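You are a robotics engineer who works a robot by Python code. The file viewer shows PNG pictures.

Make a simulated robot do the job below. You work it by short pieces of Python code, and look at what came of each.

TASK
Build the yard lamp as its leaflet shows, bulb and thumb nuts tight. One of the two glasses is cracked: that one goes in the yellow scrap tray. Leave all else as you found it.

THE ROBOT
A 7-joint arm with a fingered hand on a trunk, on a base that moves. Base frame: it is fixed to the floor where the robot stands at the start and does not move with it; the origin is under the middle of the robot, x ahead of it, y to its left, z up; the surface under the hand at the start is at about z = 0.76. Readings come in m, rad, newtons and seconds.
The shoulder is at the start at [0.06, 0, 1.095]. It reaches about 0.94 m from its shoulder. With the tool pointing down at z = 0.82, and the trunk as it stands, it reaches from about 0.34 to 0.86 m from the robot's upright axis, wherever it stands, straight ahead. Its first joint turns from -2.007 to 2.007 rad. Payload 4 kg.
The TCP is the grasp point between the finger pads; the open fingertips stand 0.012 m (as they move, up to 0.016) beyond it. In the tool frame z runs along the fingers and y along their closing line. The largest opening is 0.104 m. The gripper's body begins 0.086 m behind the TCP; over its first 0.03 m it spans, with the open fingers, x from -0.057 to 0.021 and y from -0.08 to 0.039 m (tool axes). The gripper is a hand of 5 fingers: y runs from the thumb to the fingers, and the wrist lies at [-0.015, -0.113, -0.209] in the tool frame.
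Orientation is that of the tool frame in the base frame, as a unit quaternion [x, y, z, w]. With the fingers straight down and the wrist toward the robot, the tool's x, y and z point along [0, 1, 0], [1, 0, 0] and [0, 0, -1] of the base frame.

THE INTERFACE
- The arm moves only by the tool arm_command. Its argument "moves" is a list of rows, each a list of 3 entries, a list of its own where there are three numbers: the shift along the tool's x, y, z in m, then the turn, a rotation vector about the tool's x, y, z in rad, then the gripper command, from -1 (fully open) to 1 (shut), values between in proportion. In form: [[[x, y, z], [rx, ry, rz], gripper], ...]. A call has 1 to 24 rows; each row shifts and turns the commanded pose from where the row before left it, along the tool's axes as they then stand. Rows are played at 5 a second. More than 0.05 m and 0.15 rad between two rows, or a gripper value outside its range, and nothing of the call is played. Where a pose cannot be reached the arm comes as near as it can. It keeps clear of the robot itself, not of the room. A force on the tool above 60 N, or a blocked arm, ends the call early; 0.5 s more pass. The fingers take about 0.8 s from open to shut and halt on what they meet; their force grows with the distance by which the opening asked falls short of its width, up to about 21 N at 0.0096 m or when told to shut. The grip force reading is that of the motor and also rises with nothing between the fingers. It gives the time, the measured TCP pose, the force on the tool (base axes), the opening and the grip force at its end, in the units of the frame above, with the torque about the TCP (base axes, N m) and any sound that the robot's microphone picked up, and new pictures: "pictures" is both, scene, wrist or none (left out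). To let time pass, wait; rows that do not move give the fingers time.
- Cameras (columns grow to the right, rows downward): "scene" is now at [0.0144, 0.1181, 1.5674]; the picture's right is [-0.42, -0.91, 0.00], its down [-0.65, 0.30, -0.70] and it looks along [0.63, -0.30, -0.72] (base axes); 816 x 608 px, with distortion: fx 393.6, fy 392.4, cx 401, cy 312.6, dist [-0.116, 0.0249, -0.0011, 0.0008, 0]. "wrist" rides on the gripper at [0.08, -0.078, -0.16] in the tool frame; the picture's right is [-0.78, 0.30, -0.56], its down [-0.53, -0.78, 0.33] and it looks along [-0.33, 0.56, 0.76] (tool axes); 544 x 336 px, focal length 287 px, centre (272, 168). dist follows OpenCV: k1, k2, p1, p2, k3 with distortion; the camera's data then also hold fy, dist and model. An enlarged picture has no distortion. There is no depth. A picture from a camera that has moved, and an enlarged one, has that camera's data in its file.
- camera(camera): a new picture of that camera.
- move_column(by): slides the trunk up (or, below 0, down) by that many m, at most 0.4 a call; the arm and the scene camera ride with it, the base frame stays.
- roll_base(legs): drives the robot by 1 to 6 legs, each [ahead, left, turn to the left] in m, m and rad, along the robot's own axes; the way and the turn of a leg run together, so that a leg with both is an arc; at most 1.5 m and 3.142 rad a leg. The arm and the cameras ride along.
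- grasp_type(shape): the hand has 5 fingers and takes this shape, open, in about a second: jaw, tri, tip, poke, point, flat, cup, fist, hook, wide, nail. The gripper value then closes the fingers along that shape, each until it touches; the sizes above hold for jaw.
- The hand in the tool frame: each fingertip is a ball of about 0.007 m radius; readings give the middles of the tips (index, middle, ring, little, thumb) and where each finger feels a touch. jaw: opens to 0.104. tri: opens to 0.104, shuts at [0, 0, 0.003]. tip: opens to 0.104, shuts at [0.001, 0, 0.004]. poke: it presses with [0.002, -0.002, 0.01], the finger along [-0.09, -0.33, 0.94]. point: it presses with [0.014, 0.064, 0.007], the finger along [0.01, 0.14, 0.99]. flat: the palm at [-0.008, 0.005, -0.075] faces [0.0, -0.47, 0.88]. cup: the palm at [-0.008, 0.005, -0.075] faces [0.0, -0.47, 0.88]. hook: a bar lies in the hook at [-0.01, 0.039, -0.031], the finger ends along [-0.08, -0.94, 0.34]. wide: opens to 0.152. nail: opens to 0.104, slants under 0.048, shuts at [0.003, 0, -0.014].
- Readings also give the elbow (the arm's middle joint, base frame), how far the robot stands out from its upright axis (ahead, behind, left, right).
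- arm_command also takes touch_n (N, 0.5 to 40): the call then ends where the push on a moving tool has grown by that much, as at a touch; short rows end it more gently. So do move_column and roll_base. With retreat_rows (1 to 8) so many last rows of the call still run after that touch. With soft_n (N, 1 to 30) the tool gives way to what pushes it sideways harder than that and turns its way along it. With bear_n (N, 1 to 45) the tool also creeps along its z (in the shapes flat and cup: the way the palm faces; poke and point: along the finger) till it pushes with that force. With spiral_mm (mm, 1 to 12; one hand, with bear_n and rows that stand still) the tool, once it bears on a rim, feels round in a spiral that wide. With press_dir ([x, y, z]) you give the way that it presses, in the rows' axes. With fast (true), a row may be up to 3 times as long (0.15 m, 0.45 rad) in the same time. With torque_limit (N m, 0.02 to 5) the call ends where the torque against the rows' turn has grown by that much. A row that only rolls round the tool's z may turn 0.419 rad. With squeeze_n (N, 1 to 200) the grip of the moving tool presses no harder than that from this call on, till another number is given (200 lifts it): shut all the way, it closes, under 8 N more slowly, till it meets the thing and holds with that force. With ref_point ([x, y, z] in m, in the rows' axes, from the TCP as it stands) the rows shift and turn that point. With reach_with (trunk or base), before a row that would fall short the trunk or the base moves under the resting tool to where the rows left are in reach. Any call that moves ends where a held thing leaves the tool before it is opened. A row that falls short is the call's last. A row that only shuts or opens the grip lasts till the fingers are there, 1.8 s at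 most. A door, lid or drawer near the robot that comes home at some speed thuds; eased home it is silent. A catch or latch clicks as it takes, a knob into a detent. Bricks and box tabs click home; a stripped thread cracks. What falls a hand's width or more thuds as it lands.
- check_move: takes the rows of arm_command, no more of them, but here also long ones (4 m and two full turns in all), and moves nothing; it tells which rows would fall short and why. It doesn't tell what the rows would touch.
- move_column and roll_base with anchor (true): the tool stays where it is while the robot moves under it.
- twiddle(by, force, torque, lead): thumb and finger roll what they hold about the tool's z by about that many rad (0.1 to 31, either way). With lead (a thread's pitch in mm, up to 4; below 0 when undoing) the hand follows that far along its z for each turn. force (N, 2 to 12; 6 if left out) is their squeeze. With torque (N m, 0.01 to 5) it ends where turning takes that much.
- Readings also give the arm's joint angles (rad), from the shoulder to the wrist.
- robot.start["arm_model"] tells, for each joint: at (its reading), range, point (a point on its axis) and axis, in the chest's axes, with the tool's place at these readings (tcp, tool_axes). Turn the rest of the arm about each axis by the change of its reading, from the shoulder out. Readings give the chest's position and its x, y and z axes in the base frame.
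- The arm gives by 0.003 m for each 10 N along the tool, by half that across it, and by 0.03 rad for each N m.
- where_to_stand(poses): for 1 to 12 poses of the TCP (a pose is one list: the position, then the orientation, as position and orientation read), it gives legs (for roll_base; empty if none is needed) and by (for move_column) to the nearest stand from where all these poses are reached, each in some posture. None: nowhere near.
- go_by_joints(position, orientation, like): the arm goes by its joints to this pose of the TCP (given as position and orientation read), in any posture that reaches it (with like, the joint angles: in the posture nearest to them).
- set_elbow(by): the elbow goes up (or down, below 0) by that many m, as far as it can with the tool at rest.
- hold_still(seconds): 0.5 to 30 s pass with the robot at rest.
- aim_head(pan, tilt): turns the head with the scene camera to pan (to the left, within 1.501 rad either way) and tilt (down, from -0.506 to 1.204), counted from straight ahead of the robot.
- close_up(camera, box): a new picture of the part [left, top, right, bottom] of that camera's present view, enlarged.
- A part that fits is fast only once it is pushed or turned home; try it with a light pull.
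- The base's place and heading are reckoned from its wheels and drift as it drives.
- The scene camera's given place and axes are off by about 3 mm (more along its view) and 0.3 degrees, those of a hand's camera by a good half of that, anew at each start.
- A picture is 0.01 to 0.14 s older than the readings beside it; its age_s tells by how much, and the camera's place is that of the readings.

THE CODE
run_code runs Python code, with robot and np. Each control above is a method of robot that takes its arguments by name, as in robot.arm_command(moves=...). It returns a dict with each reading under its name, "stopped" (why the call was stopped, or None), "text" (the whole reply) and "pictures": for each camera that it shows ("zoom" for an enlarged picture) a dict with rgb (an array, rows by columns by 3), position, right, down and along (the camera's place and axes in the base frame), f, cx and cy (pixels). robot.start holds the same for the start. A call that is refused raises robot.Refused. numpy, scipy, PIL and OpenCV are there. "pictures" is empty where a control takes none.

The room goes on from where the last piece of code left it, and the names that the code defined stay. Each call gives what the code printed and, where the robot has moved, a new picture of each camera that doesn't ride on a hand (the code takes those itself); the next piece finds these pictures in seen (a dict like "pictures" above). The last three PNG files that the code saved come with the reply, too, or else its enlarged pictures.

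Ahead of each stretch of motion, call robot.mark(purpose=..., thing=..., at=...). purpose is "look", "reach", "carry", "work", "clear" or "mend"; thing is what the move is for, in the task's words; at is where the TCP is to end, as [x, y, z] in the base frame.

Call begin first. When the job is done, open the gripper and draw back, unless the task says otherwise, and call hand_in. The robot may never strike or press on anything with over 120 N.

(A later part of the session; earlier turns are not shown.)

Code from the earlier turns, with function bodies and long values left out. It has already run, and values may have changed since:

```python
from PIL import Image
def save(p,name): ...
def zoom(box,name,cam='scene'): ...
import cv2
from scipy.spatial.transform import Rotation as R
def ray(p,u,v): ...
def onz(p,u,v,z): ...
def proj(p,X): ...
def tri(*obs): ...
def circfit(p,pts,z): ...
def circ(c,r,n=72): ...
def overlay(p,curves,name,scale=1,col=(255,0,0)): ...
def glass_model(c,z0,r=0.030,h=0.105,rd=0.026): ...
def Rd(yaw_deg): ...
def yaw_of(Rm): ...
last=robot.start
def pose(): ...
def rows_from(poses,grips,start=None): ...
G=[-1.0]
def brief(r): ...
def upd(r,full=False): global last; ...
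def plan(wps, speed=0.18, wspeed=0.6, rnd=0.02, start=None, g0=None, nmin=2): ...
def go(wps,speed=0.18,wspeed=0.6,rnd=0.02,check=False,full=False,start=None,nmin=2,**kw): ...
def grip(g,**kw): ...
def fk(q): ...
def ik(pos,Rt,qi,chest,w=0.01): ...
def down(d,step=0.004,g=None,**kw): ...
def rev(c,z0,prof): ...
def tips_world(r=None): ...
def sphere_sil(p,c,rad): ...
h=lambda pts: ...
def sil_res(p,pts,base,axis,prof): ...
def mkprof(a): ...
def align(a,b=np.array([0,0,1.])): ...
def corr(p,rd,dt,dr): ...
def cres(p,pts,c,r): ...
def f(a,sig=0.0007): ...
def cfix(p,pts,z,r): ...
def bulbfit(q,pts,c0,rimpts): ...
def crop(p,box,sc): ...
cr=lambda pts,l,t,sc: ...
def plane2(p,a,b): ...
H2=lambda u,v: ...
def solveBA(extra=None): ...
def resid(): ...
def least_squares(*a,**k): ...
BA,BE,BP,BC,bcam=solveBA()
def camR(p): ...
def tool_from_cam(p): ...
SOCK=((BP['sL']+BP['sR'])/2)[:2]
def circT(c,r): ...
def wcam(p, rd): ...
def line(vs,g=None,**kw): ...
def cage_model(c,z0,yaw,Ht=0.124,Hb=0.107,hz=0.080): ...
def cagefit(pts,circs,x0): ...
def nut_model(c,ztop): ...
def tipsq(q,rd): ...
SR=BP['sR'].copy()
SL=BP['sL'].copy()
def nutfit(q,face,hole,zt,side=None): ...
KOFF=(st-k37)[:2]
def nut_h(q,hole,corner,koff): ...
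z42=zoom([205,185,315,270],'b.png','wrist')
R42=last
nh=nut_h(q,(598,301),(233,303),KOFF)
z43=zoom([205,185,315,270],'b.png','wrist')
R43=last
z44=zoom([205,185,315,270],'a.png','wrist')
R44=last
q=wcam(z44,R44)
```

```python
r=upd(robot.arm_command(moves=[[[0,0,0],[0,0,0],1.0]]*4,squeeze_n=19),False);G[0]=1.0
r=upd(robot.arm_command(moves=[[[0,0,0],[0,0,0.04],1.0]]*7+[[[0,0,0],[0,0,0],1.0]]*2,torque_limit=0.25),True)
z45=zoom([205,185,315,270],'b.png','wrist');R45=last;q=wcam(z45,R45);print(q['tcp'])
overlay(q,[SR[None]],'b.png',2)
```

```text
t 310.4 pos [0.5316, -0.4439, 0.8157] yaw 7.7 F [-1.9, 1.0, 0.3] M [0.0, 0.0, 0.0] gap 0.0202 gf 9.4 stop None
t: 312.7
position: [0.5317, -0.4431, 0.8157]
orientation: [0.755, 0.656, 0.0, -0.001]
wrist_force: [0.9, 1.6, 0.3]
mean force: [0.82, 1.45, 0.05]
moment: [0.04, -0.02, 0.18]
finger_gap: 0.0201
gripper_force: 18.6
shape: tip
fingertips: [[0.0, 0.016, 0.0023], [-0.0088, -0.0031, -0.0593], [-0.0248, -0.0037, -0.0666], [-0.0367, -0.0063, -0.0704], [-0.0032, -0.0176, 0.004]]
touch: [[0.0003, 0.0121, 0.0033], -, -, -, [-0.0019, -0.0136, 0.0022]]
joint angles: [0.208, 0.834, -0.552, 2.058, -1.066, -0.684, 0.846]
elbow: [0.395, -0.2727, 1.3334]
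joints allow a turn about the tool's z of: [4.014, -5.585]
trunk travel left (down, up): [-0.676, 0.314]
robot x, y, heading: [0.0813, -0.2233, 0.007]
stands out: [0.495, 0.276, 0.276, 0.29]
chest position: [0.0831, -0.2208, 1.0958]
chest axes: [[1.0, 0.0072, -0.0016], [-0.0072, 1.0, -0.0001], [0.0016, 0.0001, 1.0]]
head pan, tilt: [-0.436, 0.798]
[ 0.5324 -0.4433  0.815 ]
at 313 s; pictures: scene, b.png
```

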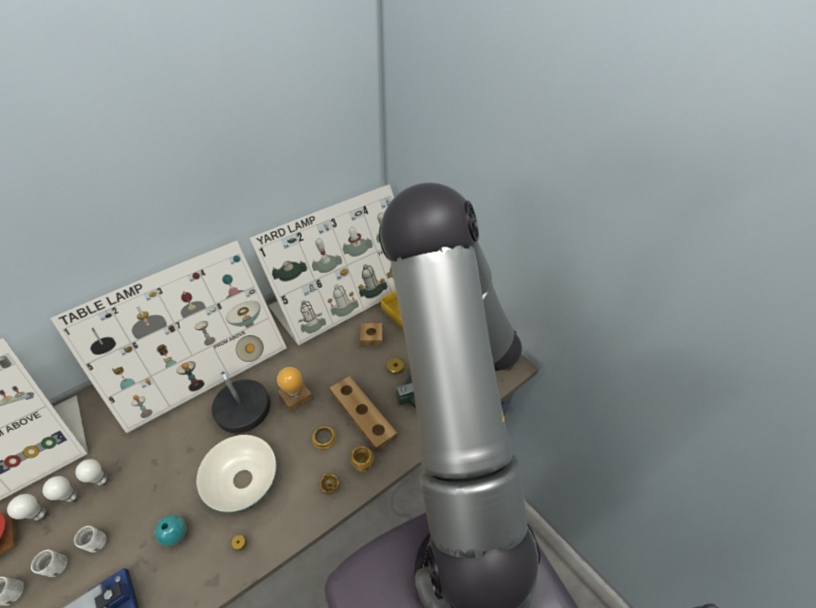

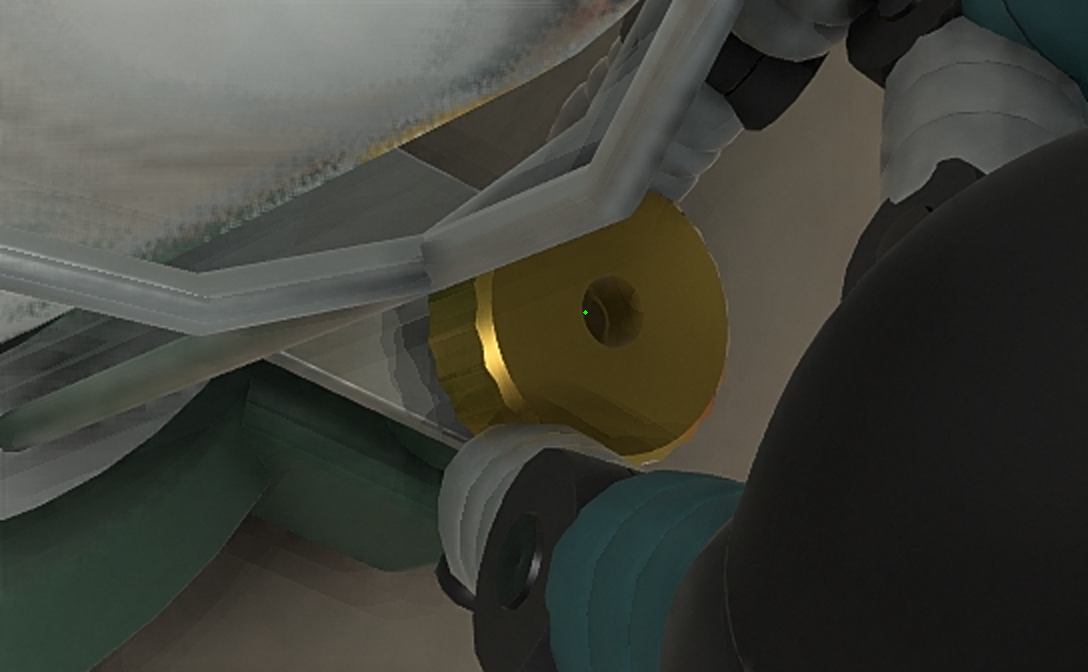

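```python
za=zoom([265,205,300,250],'t.png','wrist')
r=upd(robot.arm_command(moves=[[[0,0,0],[0,0,0.033],1.0]]*4+[[[0,0,0],[0,0,0],1.0]]*2,torque_limit=0.09),True)
zb=zoom([265,205,300,250],'t.png','wrist')
ms=[robot.camera(camera='wrist').get('moment') for i in range(3)];print(ms)
im=np.hstack([za['rgb'],zb['rgb']]).astype(float);im=np.clip(im*1.8,0,255).astype(np.uint8)
Image.fromarray(cv2.resize(im,None,fx=1.3,fy=1.3,interpolation=cv2.INTER_CUBIC)).save('a.png')
import os;os.remove('t.png')
```

```text
t: 314.2
position: [0.5327, -0.4455, 0.8155]
orientation: [0.797, 0.604, 0.002, 0.0]
wrist_force: [-0.9, -0.5, 0.3]
mean force: [0.21, -0.18, -0.21]
moment: [-0.01, -0.01, 0.17]
finger_gap: 0.0207
gripper_force: 18.7
shape: tip
fingertips: [[0.0016, 0.0153, 0.0037], [-0.0088, -0.0031, -0.0593], [-0.0248, -0.0037, -0.0666], [-0.0367, -0.0063, -0.0704], [-0.0015, -0.0182, 0.0027]]
touch: [[0.0024, 0.0138, 0.0039], -, -, -, [-0.0008, -0.0132, 0.0032]]
joint angles: [0.169, 0.826, -0.553, 2.086, -0.929, -0.62, 0.86]
elbow: [0.3954, -0.2625, 1.3333]
joints allow a turn about the tool's z of: [3.84, -5.76]
trunk travel left (down, up): [-0.676, 0.314]
robot x, y, heading: [0.0812, -0.2234, 0.007]
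stands out: [0.495, 0.276, 0.276, 0.293]
chest position: [0.0827, -0.221, 1.0958]
chest axes: [[1.0, 0.0069, -0.0013], [-0.0069, 1.0, 0.0001], [0.0013, 0.0, 1.0]]
head pan, tilt: [-0.436, 0.798]
[None, None, None]
at 314 s; pictures: scene, a.png
```

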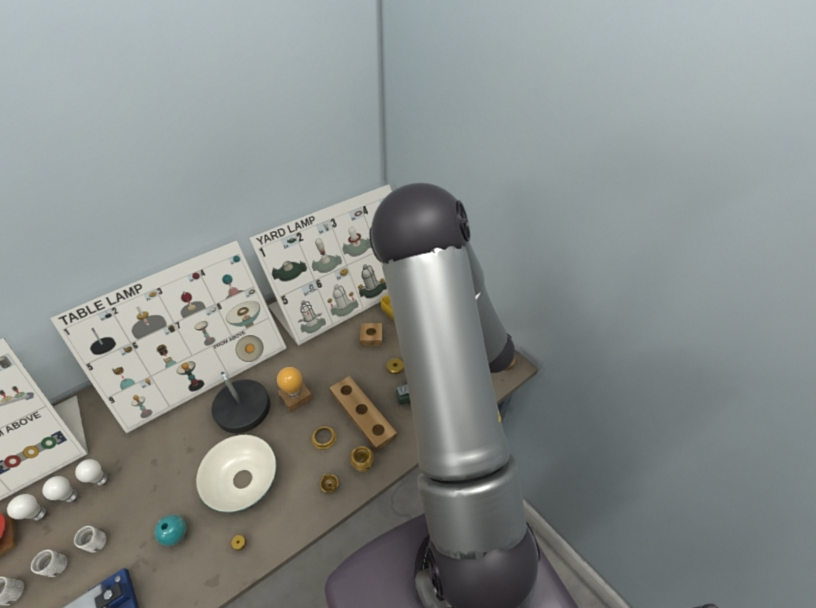

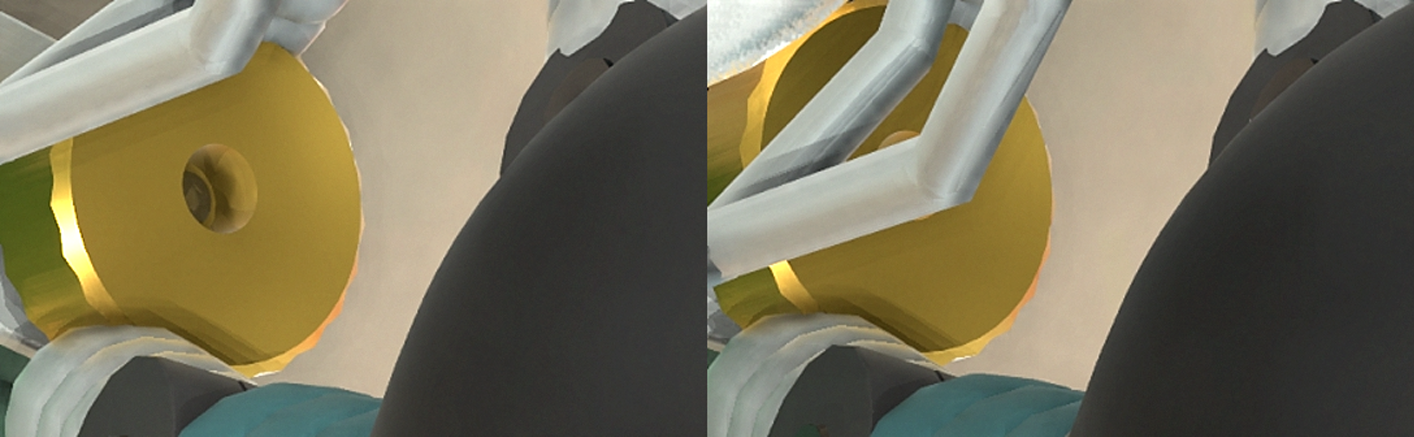

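```python
def unwrap_nut(p,rd,c,zt,r0=0.0105,r1=0.0145):
    q=wcam(p,rd);A=np.radians(np.arange(-180,180,0.25));Rr=np.linspace(r1,r0,80)
    X=np.stack([c[0]+np.outer(Rr,np.cos(A)),c[1]+np.outer(Rr,np.sin(A)),np.full((80,len(A)),zt)],-1).reshape(-1,3)
    uv=proj(q,X).reshape(80,len(A),2).astype(np.float32)
    im=cv2.remap(np.ascontiguousarray(p['rgb']),uv[...,0],uv[...,1],cv2.INTER_CUBIC)
    return np.clip(im*1.7,0,255).astype(np.uint8)
R46=last
def cen(p,rd,uv,zt=0.8172): return onz(wcam(p,rd),*uv,zt)
ims=[unwrap_nut(z42,R42,cen(z42,R42,H2(598,301)),0.8162),unwrap_nut(z44,R44,cen(z44,R44,H2(599,311)),0.8162),unwrap_nut(za,R45,cen(za,R45,(220/1.3,188/1.3)),0.8162),unwrap_nut(zb,R46,cen(zb,R46,((913-707.2)/1.3,174/1.3)),0.8162)]
im=np.vstack(ims)[:,:720]
im=cv2.resize(im,None,fx=2,fy=2,interpolation=cv2.INTER_CUBIC)
for x in range(0,im.shape[1],120): im[:,x]=(255,0,0)
Image.fromarray(im).save('a.png')
s46=zoom([385,340,475,415],'c.png');print(onz(bcam('s17',s46),199,378,0.812))
```

```text
[ 0.5425 -0.314   0.812 ]
at 314 s; pictures: a.png, c.png
```

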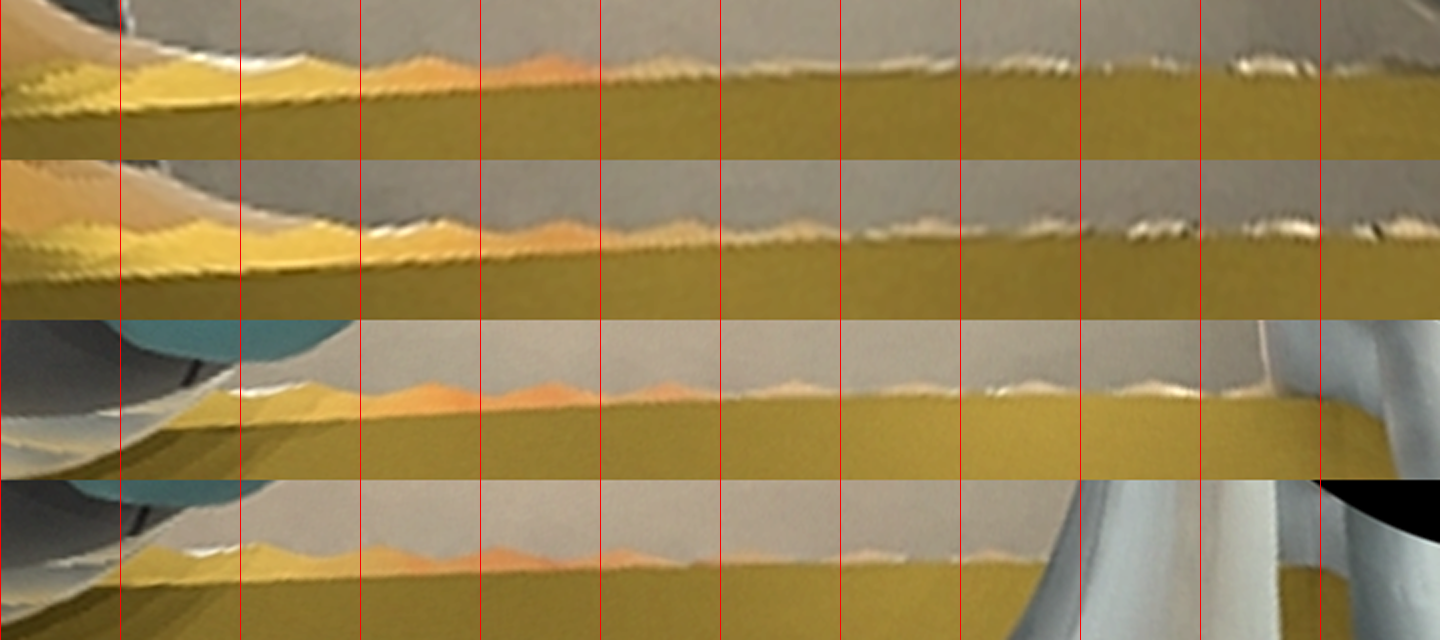

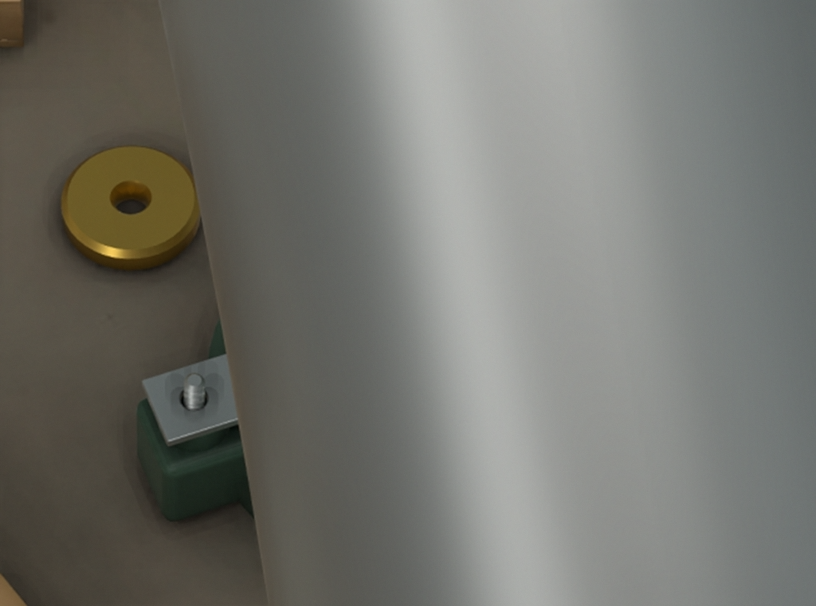

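```python
r=upd(robot.arm_command(moves=[[[0,0,0],[0,0,0.04],1.0]]*6+[[[0,0,0],[0,0,0],1.0]]*1,torque_limit=0.1),True)
zc_=zoom([265,205,300,250],'a.png','wrist');R47=last
```

```text
t: 316.9
position: [0.5395, -0.4399, 0.8186]
orientation: [0.865, 0.502, 0.007, 0.002]
wrist_force: [1.0, 1.7, -0.8]
moment: [0.05, -0.01, -0.02]
finger_gap: 0.0101
gripper_force: 19.1
shape: tip
fingertips: [[0.001, 0.0091, 0.002], [-0.009, -0.0043, -0.0486], [-0.0249, -0.0071, -0.0566], [-0.036, -0.0077, -0.0637], [0.0078, 0.0027, 0.0002]]
touch: [-, -, -, -, [0.0148, -0.0275, -0.0524]]
joint angles: [0.052, 0.824, -0.579, 2.112, -0.675, -0.496, 0.925]
elbow: [0.3957, -0.2351, 1.3349]
joints allow a turn about the tool's z of: [3.665, -5.934]
trunk travel left (down, up): [-0.676, 0.314]
robot x, y, heading: [0.0812, -0.2233, 0.007]
stands out: [0.498, 0.276, 0.276, 0.288]
chest position: [0.083, -0.2204, 1.0962]
chest axes: [[1.0, 0.0069, -0.0016], [-0.0069, 1.0, -0.0005], [0.0016, 0.0005, 1.0]]
head pan, tilt: [-0.436, 0.798]
stopped in row 7: the held thing left the tool; the commanded pose is now the measured one
at 317 s; pictures: scene, a.png
```

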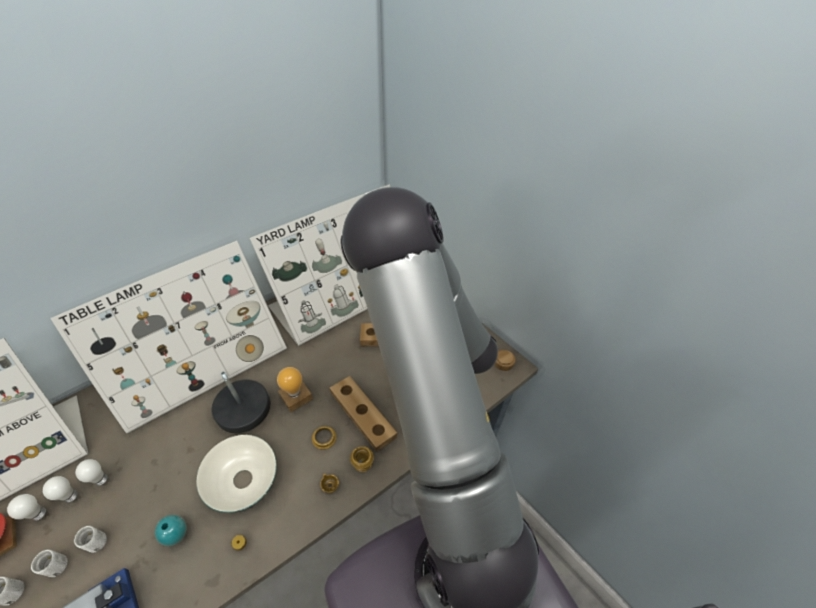

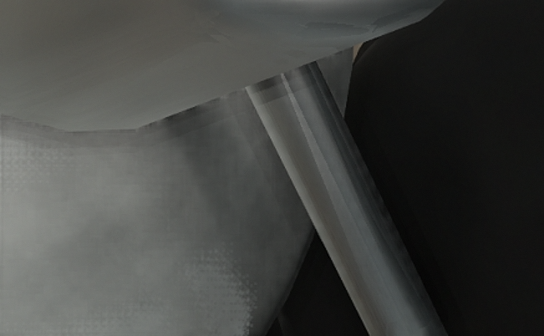

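```python
W47=robot.camera(camera='wrist')['pictures']['wrist'];q=wcam(W47,R47)
overlay(q,cage_model(SOCK,0.80,86,0.123,0.107,0.068)+[SL[None],SR[None]],'a.png',2)
s47=zoom([370,340,460,415],'c.png')
```

```text
at 320 s; pictures: a.png, c.png
```

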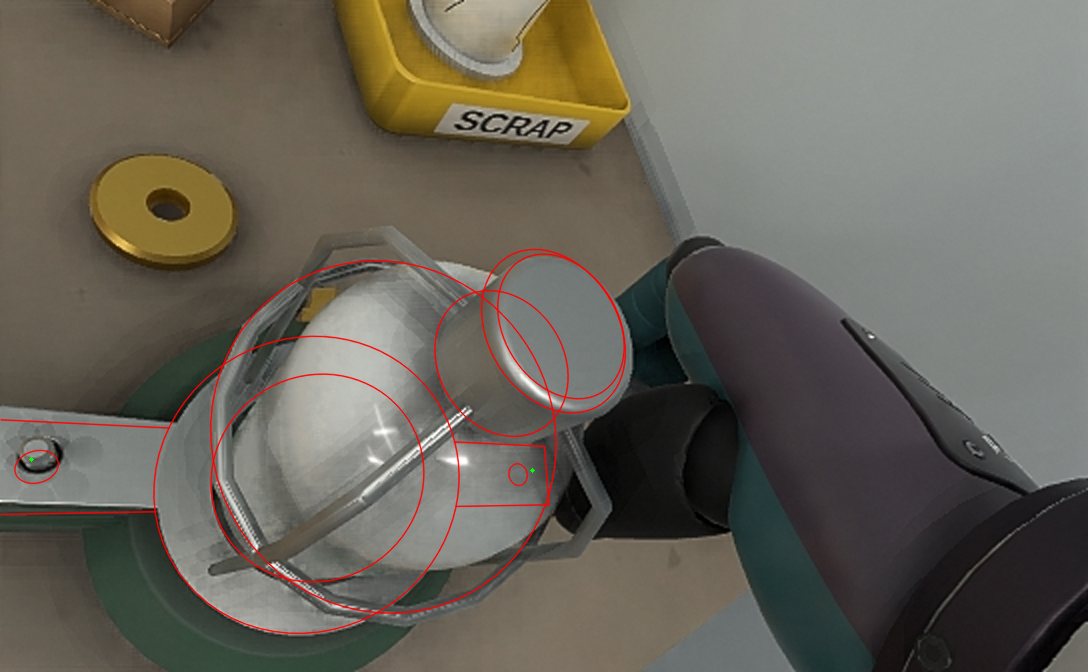

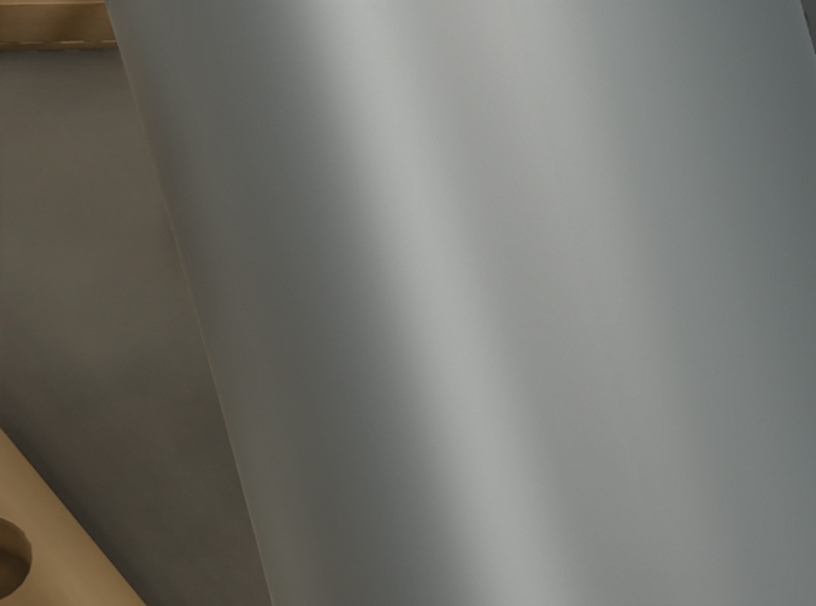

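```python
robot.mark(purpose='mend',thing='first thumb nut, gripped anew with three fingers',at=[0.531,-0.445,0.8155])
p,Rm=pose()
r=go([([p[0]-0.001,p[1]-0.002,0.828],Rd(-28),1.0),([0.533,-0.446,0.834],Rd(-15),0.8),([0.531,-0.446,0.836],Rd(10),0.3)],speed=0.04,wspeed=0.6,rnd=0.002,full=True)
r=upd(robot.grasp_type(shape='tri'),True);G[0]=-1
z48=zoom([195,185,315,275],'b.png','wrist');R48=last;q=wcam(z48,R48);print(q['tcp'])
overlay(q,[SR[None]],'b.png',2)
W48=robot.camera(camera='wrist')['pictures']['wrist'];overlay(W48,[],'a.png',2)
s48=zoom([385,340,475,415],'c.png')
```

```text
t: 322.6
position: [0.5305, -0.4493, 0.8352]
orientation: [0.645, 0.764, -0.002, 0.002]
wrist_force: [0.3, -0.4, -0.7]
moment: [0.01, 0.02, 0.01]
finger_gap: 0.0352
gripper_force: 0.1
shape: tip
fingertips: [[-0.001, 0.0256, 0.0039], [-0.0084, -0.005, -0.0483], [-0.0257, -0.0077, -0.0547], [-0.0355, -0.0089, -0.0627], [-0.0003, -0.0258, 0.0034]]
joint angles: [0.305, 0.798, -0.546, 1.981, -1.421, -0.819, 0.831]
elbow: [0.3794, -0.2943, 1.3394]
joints allow a turn about the tool's z of: [4.363, -5.236]
trunk travel left (down, up): [-0.676, 0.314]
robot x, y, heading: [0.0812, -0.2233, 0.007]
stands out: [0.495, 0.276, 0.276, 0.322]
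chest position: [0.0829, -0.2211, 1.0956]
chest axes: [[1.0, 0.0072, -0.0014], [-0.0072, 1.0, 0.0002], [0.0014, -0.0002, 1.0]]
head pan, tilt: [-0.436, 0.798]
t: 323.5
position: [0.5291, -0.4494, 0.8359]
orientation: [0.645, 0.764, -0.002, 0.001]
wrist_force: [0.1, -0.2, 0.0]
moment: [-0.02, 0.01, 0.0]
finger_gap: 0.0952
gripper_force: 0.0
shape: tri
fingertips: [[0.0081, 0.0581, 0.0026], [-0.0102, 0.0519, 0.0039], [-0.0257, -0.0077, -0.0547], [-0.0355, -0.0089, -0.0627], [0.0001, -0.0581, 0.0022]]
joint angles: [0.307, 0.799, -0.546, 1.979, -1.421, -0.819, 0.831]
elbow: [0.3803, -0.2957, 1.3377]
trunk travel left (down, up): [-0.676, 0.314]
robot x, y, heading: [0.0812, -0.2233, 0.007]
stands out: [0.523, 0.276, 0.276, 0.322]
chest position: [0.0828, -0.2211, 1.0956]
chest axes: [[1.0, 0.0072, -0.0014], [-0.0072, 1.0, 0.0002], [0.0014, -0.0002, 1.0]]
head pan, tilt: [-0.436, 0.798]
[ 0.5294 -0.4491  0.8358]
at 325 s; pictures: scene, b.png, a.png, c.png
```

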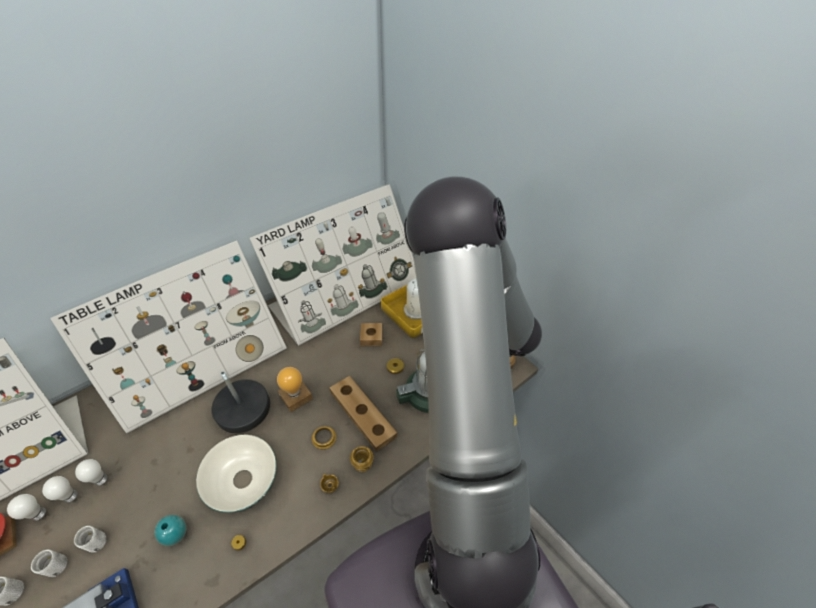

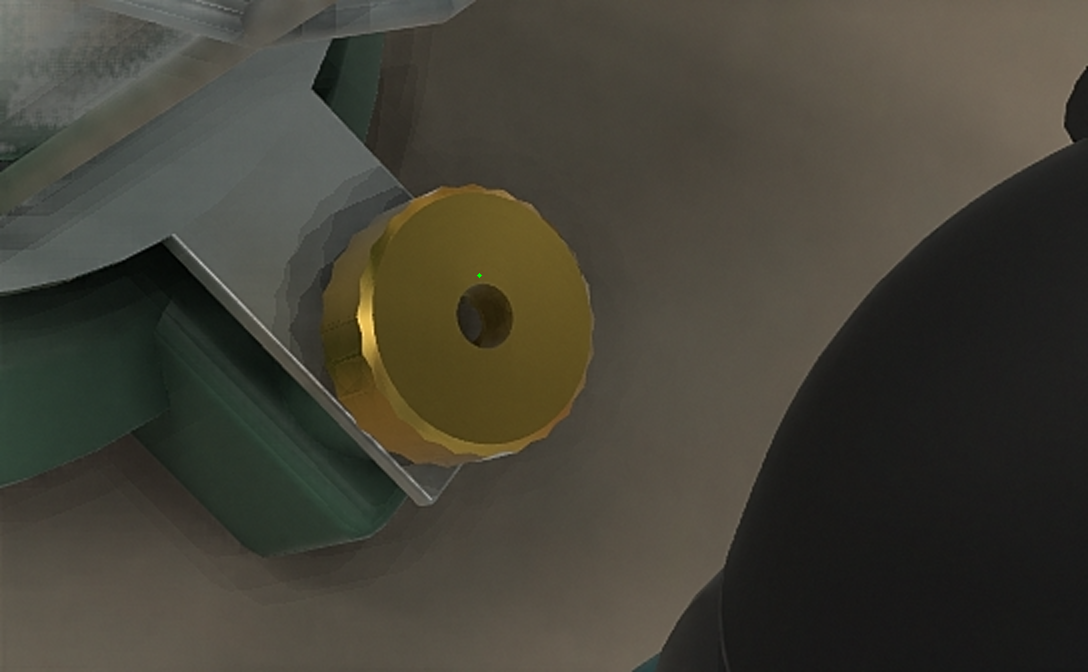

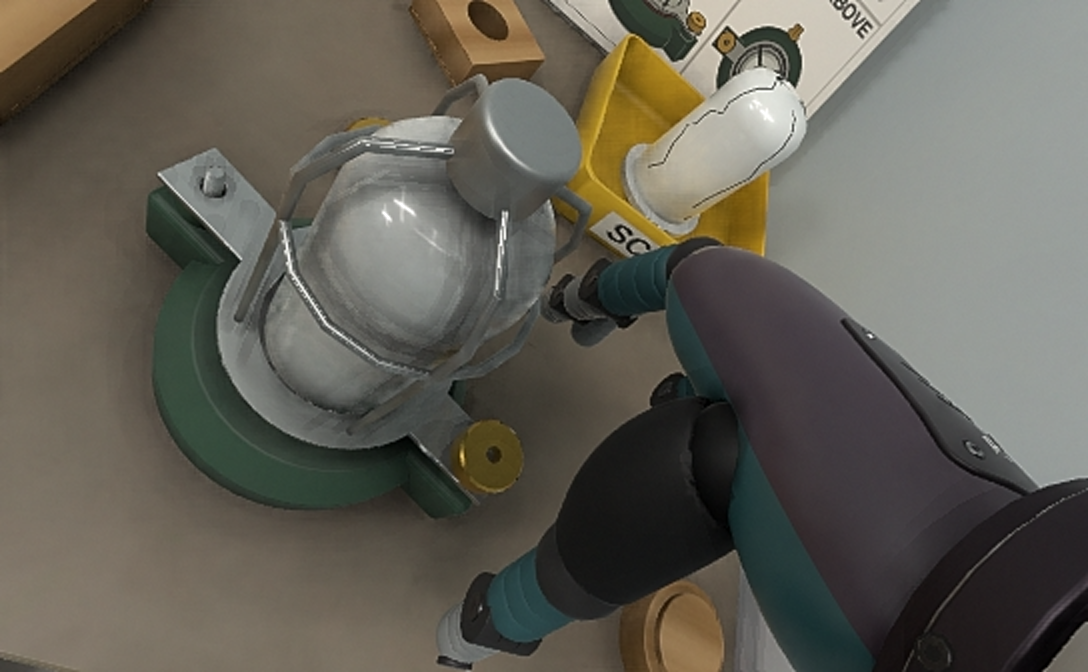

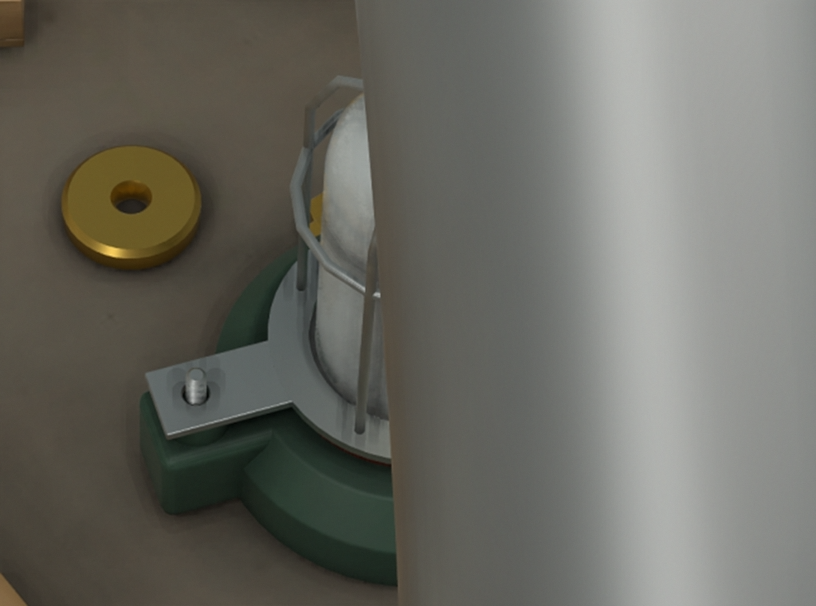

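```python
NR=onz(q,*H2(485,316),0.817);print(NR,nut_h(q,(485,316),(173,235),KOFF),onz(wcam(W48,R48),*H2(216,174),0.812),onz(bcam('s17',s48),196,374,0.812))
robot.mark(purpose='work',thing='first thumb nut, turned tight',at=[NR[0],NR[1],0.8155])
t=NR+(np.array(last['position'])-q['tcp'])+Rd(10).apply([0,0.0003,0])
r=go([([t[0],t[1],0.826],Rd(10),0.0),([t[0],t[1],0.8158],Rd(10),0.27)],speed=0.025,rnd=0.002,full=True)
z49=zoom([205,175,325,270],'b.png','wrist');R49=last;q=wcam(z49,R49);print(q['tcp'])
overlay(q,[NR[None]],'b.png',2)
```

```text
[ 0.5277 -0.4449  0.817 ] (np.float64(0.81552), np.float64(0.00179), array([ 0.0038, -0.0003,  0.0203])) [ 0.5435 -0.3139  0.812 ] [ 0.5439 -0.3136  0.812 ]
t: 327.7
position: [0.5275, -0.4461, 0.8168]
orientation: [0.641, 0.767, 0.002, -0.001]
wrist_force: [0.0, 0.5, 0.0]
moment: [0.01, 0.0, -0.01]
finger_gap: 0.0383
gripper_force: 0.1
shape: tri
fingertips: [[0.0074, 0.0258, 0.0044], [-0.0089, 0.0255, 0.0037], [-0.025, -0.0073, -0.0553], [-0.0355, -0.0089, -0.0627], [-0.0006, -0.0258, 0.0023]]
joint angles: [0.323, 0.85, -0.522, 1.977, -1.367, -0.831, 0.771]
elbow: [0.3914, -0.3045, 1.3258]
joints allow a turn about the tool's z of: [4.363, -5.236]
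trunk travel left (down, up): [-0.676, 0.314]
robot x, y, heading: [0.0812, -0.2233, 0.007]
stands out: [0.51, 0.276, 0.276, 0.321]
chest position: [0.0829, -0.2211, 1.0956]
chest axes: [[1.0, 0.0072, -0.0014], [-0.0072, 1.0, 0.0002], [0.0014, -0.0002, 1.0]]
head pan, tilt: [-0.436, 0.798]
[ 0.5276 -0.4453  0.8167]
at 328 s; pictures: scene, b.png
```

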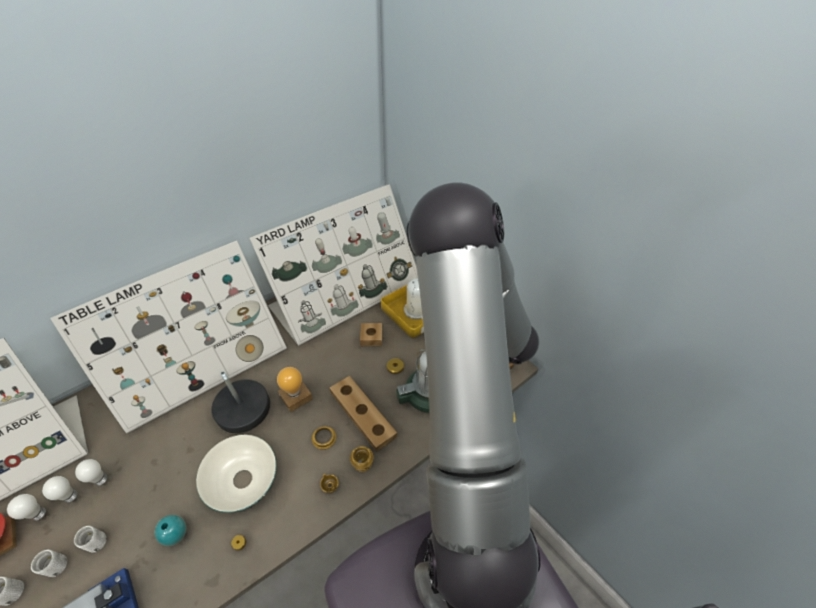

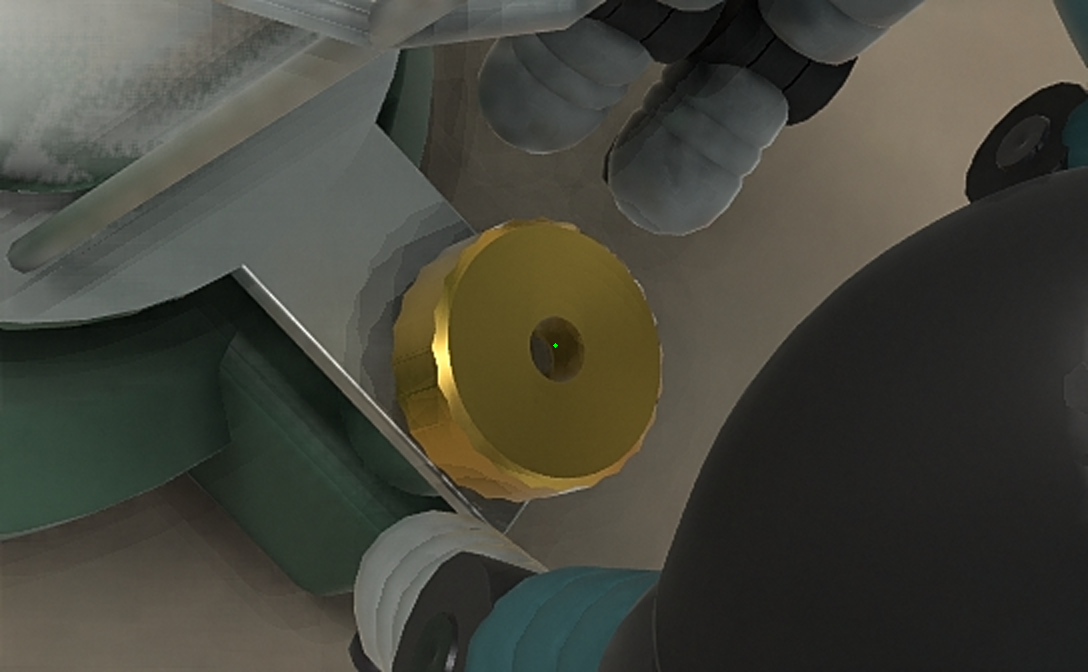

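```python
r=upd(robot.arm_command(moves=[[[0.0003,0,0.0017],[0,0,0],0.3]]+[[[0,0,0],[0,0,0],1.0]]*7,squeeze_n=20),True);G[0]=1.0
z50=zoom([205,175,325,270],'a.png','wrist');R50=last
r=upd(robot.arm_command(moves=[[[0,0,0],[0,0,0.04],1.0]]*7+[[[0,0,0],[0,0,0],1.0]],torque_limit=0.26),True)
z51=zoom([205,175,325,270],'b.png','wrist');R51=last
overlay(z50,[],'a.png',2);overlay(z51,[],'b.png',2)
```

```text
t: 330.4
position: [0.5274, -0.4439, 0.8147]
orientation: [0.642, 0.767, 0.002, 0.0]
wrist_force: [0.6, 0.0, -0.3]
mean force: [0.77, -0.27, -0.07]
moment: [0.01, -0.03, -0.08]
finger_gap: 0.0176
gripper_force: 20.0
shape: tri
fingertips: [[0.0086, 0.0146, 0.0039], [-0.0095, 0.0146, 0.004], [-0.0249, -0.0058, -0.0652], [-0.0363, -0.007, -0.07], [0.0016, -0.018, 0.0034]]
touch: [[0.0102, 0.013, 0.009], [-0.0064, 0.0101, 0.0037], -, -, [-0.0009, -0.0137, 0.0036]]
joint angles: [0.325, 0.855, -0.518, 1.977, -1.358, -0.833, 0.764]
elbow: [0.3919, -0.3052, 1.3247]
joints allow a turn about the tool's z of: [4.363, -5.236]
trunk travel left (down, up): [-0.676, 0.314]
robot x, y, heading: [0.0812, -0.2233, 0.007]
stands out: [0.501, 0.276, 0.276, 0.321]
chest position: [0.083, -0.2212, 1.0956]
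chest axes: [[1.0, 0.0071, -0.0015], [-0.0071, 1.0, 0.0003], [0.0015, -0.0002, 1.0]]
head pan, tilt: [-0.436, 0.798]
t: 332.5
position: [0.5279, -0.4443, 0.8145]
orientation: [0.739, 0.674, 0.0, -0.002]
wrist_force: [-1.5, 2.9, 0.1]
moment: [-0.01, -0.03, 0.16]
finger_gap: 0.0175
gripper_force: 20.0
shape: tri
fingertips: [[0.0098, 0.0122, 0.0032], [-0.0091, 0.0144, 0.0034], [-0.025, -0.004, -0.0649], [-0.0372, -0.0058, -0.0696], [-0.0031, -0.0183, 0.002]]
touch: [[0.0067, 0.0084, 0.0028], [-0.008, 0.0118, 0.004], -, -, [-0.0031, -0.0134, 0.0025]]
joint angles: [0.269, 0.824, -0.504, 2.058, -1.107, -0.691, 0.798]
elbow: [0.3898, -0.2893, 1.3327]
joints allow a turn about the tool's z of: [4.189, -5.411]
trunk travel left (down, up): [-0.676, 0.314]
robot x, y, heading: [0.0812, -0.2233, 0.007]
stands out: [0.499, 0.276, 0.276, 0.289]
chest position: [0.0828, -0.2208, 1.0956]
chest axes: [[1.0, 0.0071, -0.0013], [-0.0071, 1.0, -0.0002], [0.0013, 0.0002, 1.0]]
head pan, tilt: [-0.436, 0.798]
at 333 s; pictures: scene, a.png, b.png
```

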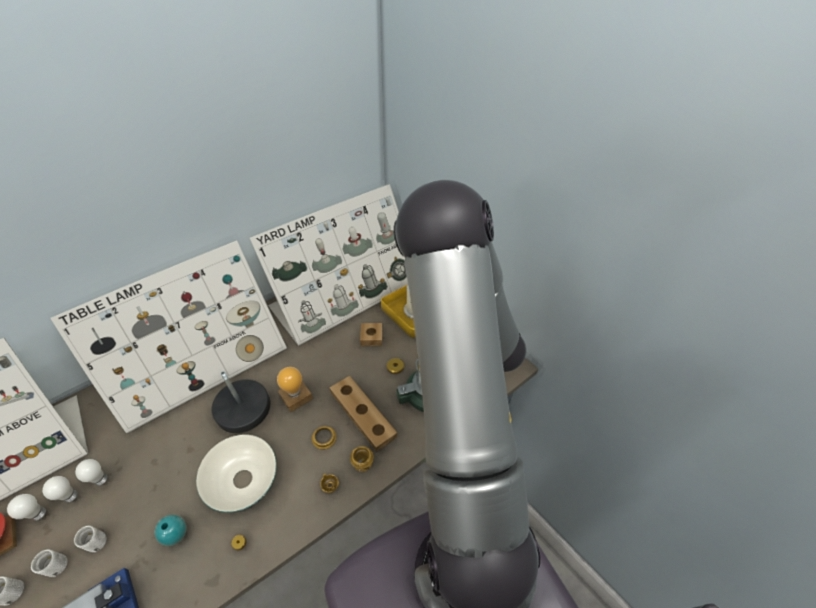

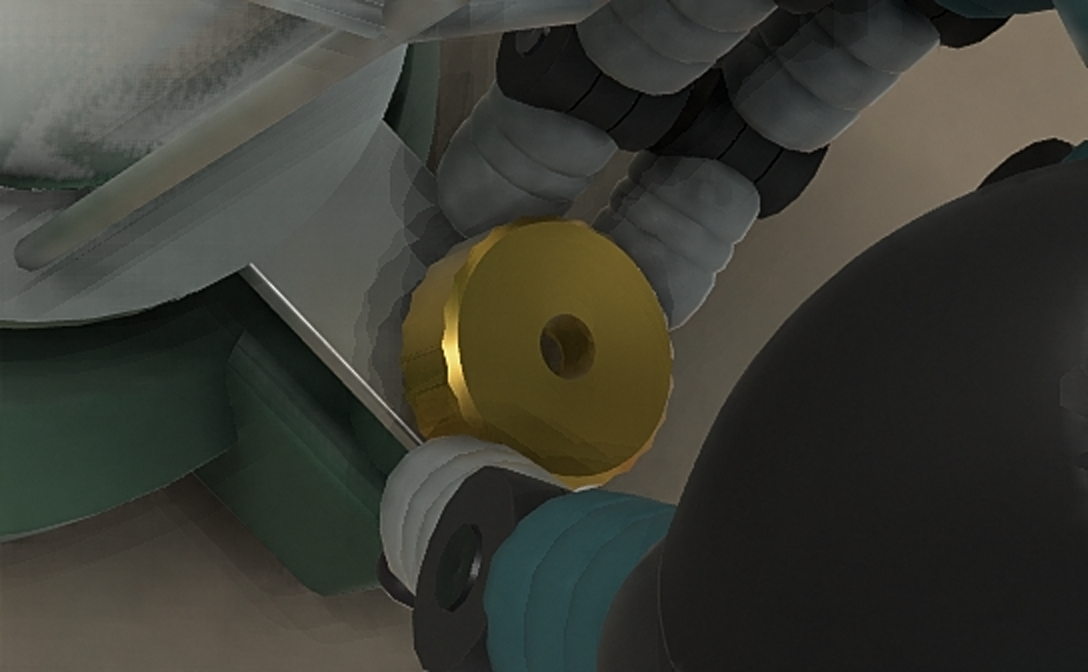

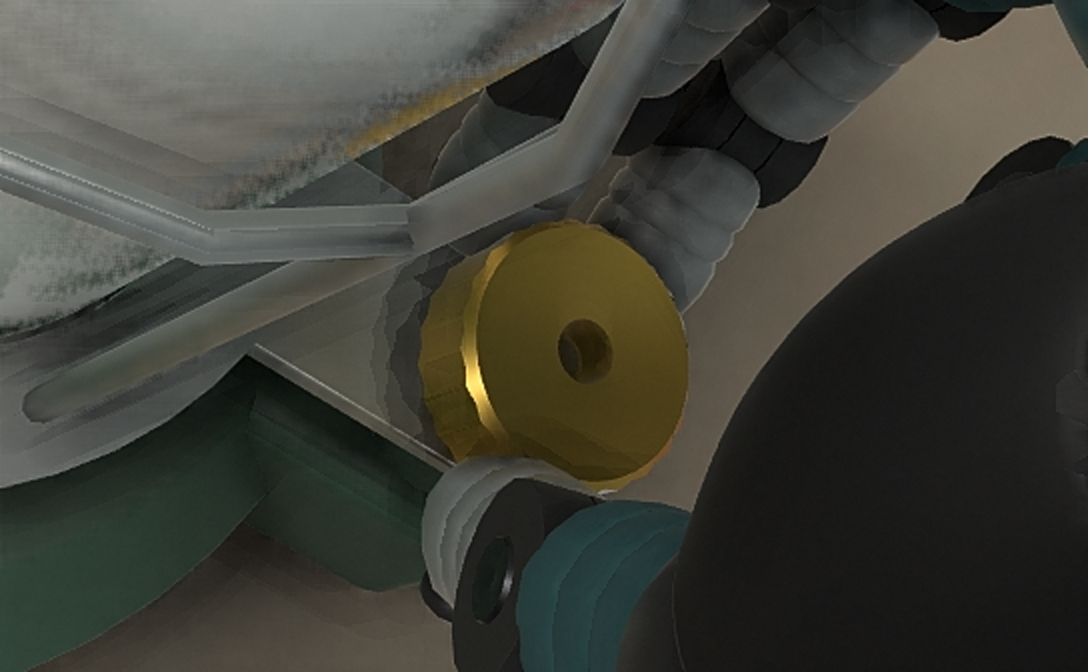

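```python
r=upd(robot.arm_command(moves=[[[0,0,0],[0,0,0.04],1.0]]*5+[[[0,0,0],[0,0,0],1.0]],torque_limit=0.11),True)
z52=zoom([205,175,325,270],'b.png','wrist');R52=last;overlay(z52,[],'b.png',2)
```

```text
t: 333.9
position: [0.5269, -0.4448, 0.8137]
orientation: [0.802, 0.598, 0.002, -0.001]
wrist_force: [-0.1, -1.5, 0.2]
moment: [0.04, -0.04, 0.28]
finger_gap: 0.0169
gripper_force: 20.2
shape: tri
fingertips: [[0.0095, 0.0131, 0.0028], [-0.0091, 0.0144, 0.0034], [-0.025, -0.004, -0.0649], [-0.0372, -0.0058, -0.0696], [-0.0024, -0.0176, 0.0022]]
touch: [[0.0071, 0.0105, 0.0026], [-0.0073, 0.0108, 0.0042], -, -, [-0.0008, -0.013, 0.0022]]
joint angles: [0.209, 0.812, -0.51, 2.1, -0.902, -0.6, 0.819]
elbow: [0.3907, -0.2734, 1.3372]
joints allow a turn about the tool's z of: [3.84, -5.76]
trunk travel left (down, up): [-0.676, 0.314]
robot x, y, heading: [0.0813, -0.2234, 0.007]
stands out: [0.496, 0.276, 0.276, 0.293]
chest position: [0.0829, -0.2211, 1.0956]
chest axes: [[1.0, 0.007, -0.0014], [-0.007, 1.0, 0.0002], [0.0014, -0.0001, 1.0]]
head pan, tilt: [-0.436, 0.798]
at 334 s; pictures: scene, b.png
```

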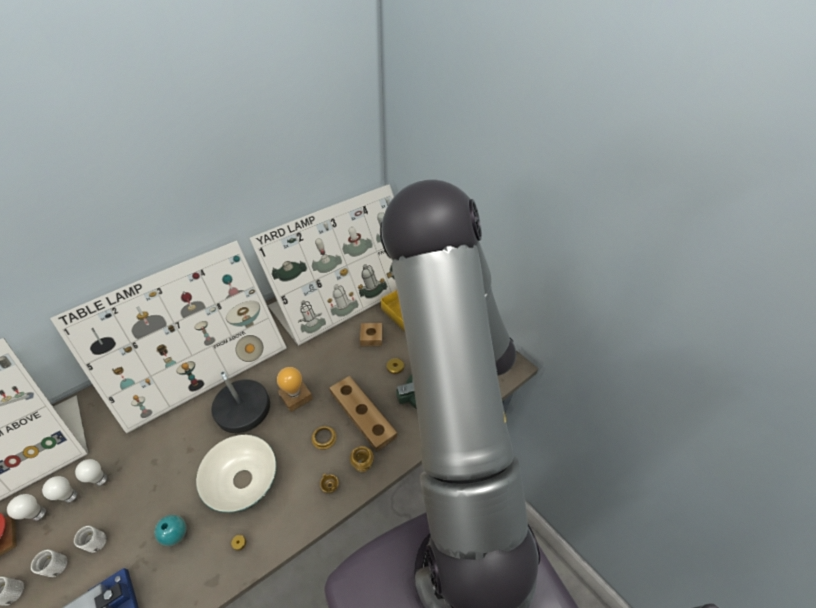

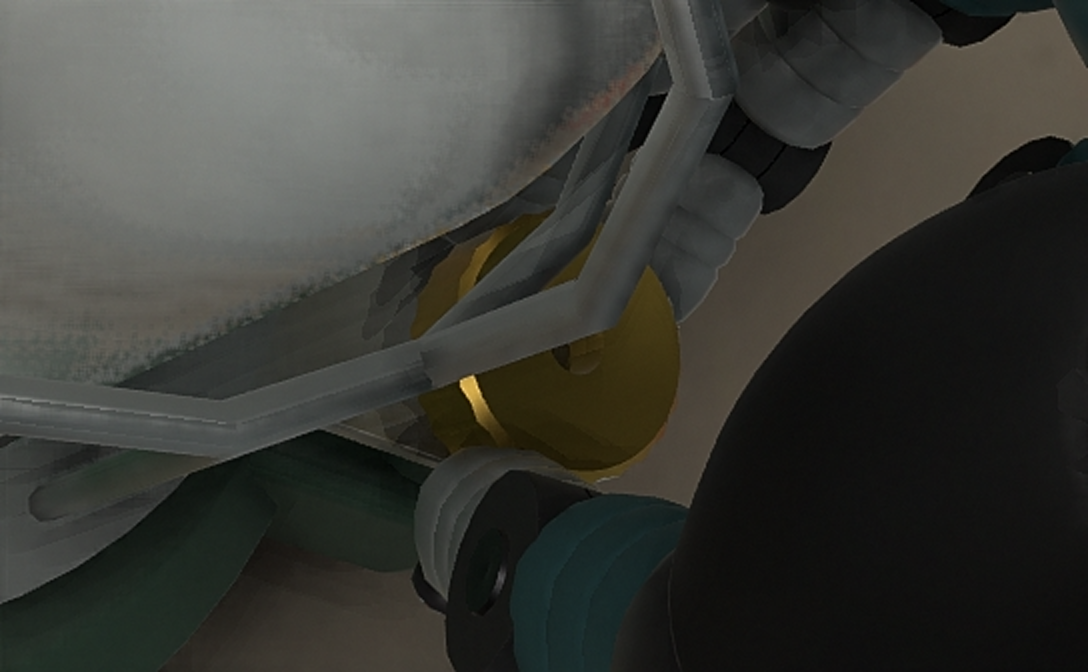

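```python
ims=[unwrap_nut(z,rd,cen(z,rd,H2(*uv)),0.8162) for z,rd,uv in ((z49,R49,(557,348)),(z50,R50,(567,346)),(z51,R51,(585,351)),(z52,R52,(577,342)))]
im=np.vstack(ims)[:,:720]
im=cv2.resize(im,None,fx=2,fy=2,interpolation=cv2.INTER_CUBIC)
for x in range(0,im.shape[1],120): im[:,x]=(255,0,0)
Image.fromarray(im).save('a.png')
s52=zoom([385,340,475,415],'c.png')
print([round(yaw_of(R.from_quat(x['orientation'])),1) for x in (R49,R50,R51,R52)])
```

```text
[np.float64(10.2), np.float64(10.1), np.float64(-5.3), np.float64(-16.6)]
at 334 s; pictures: a.png, c.png
```

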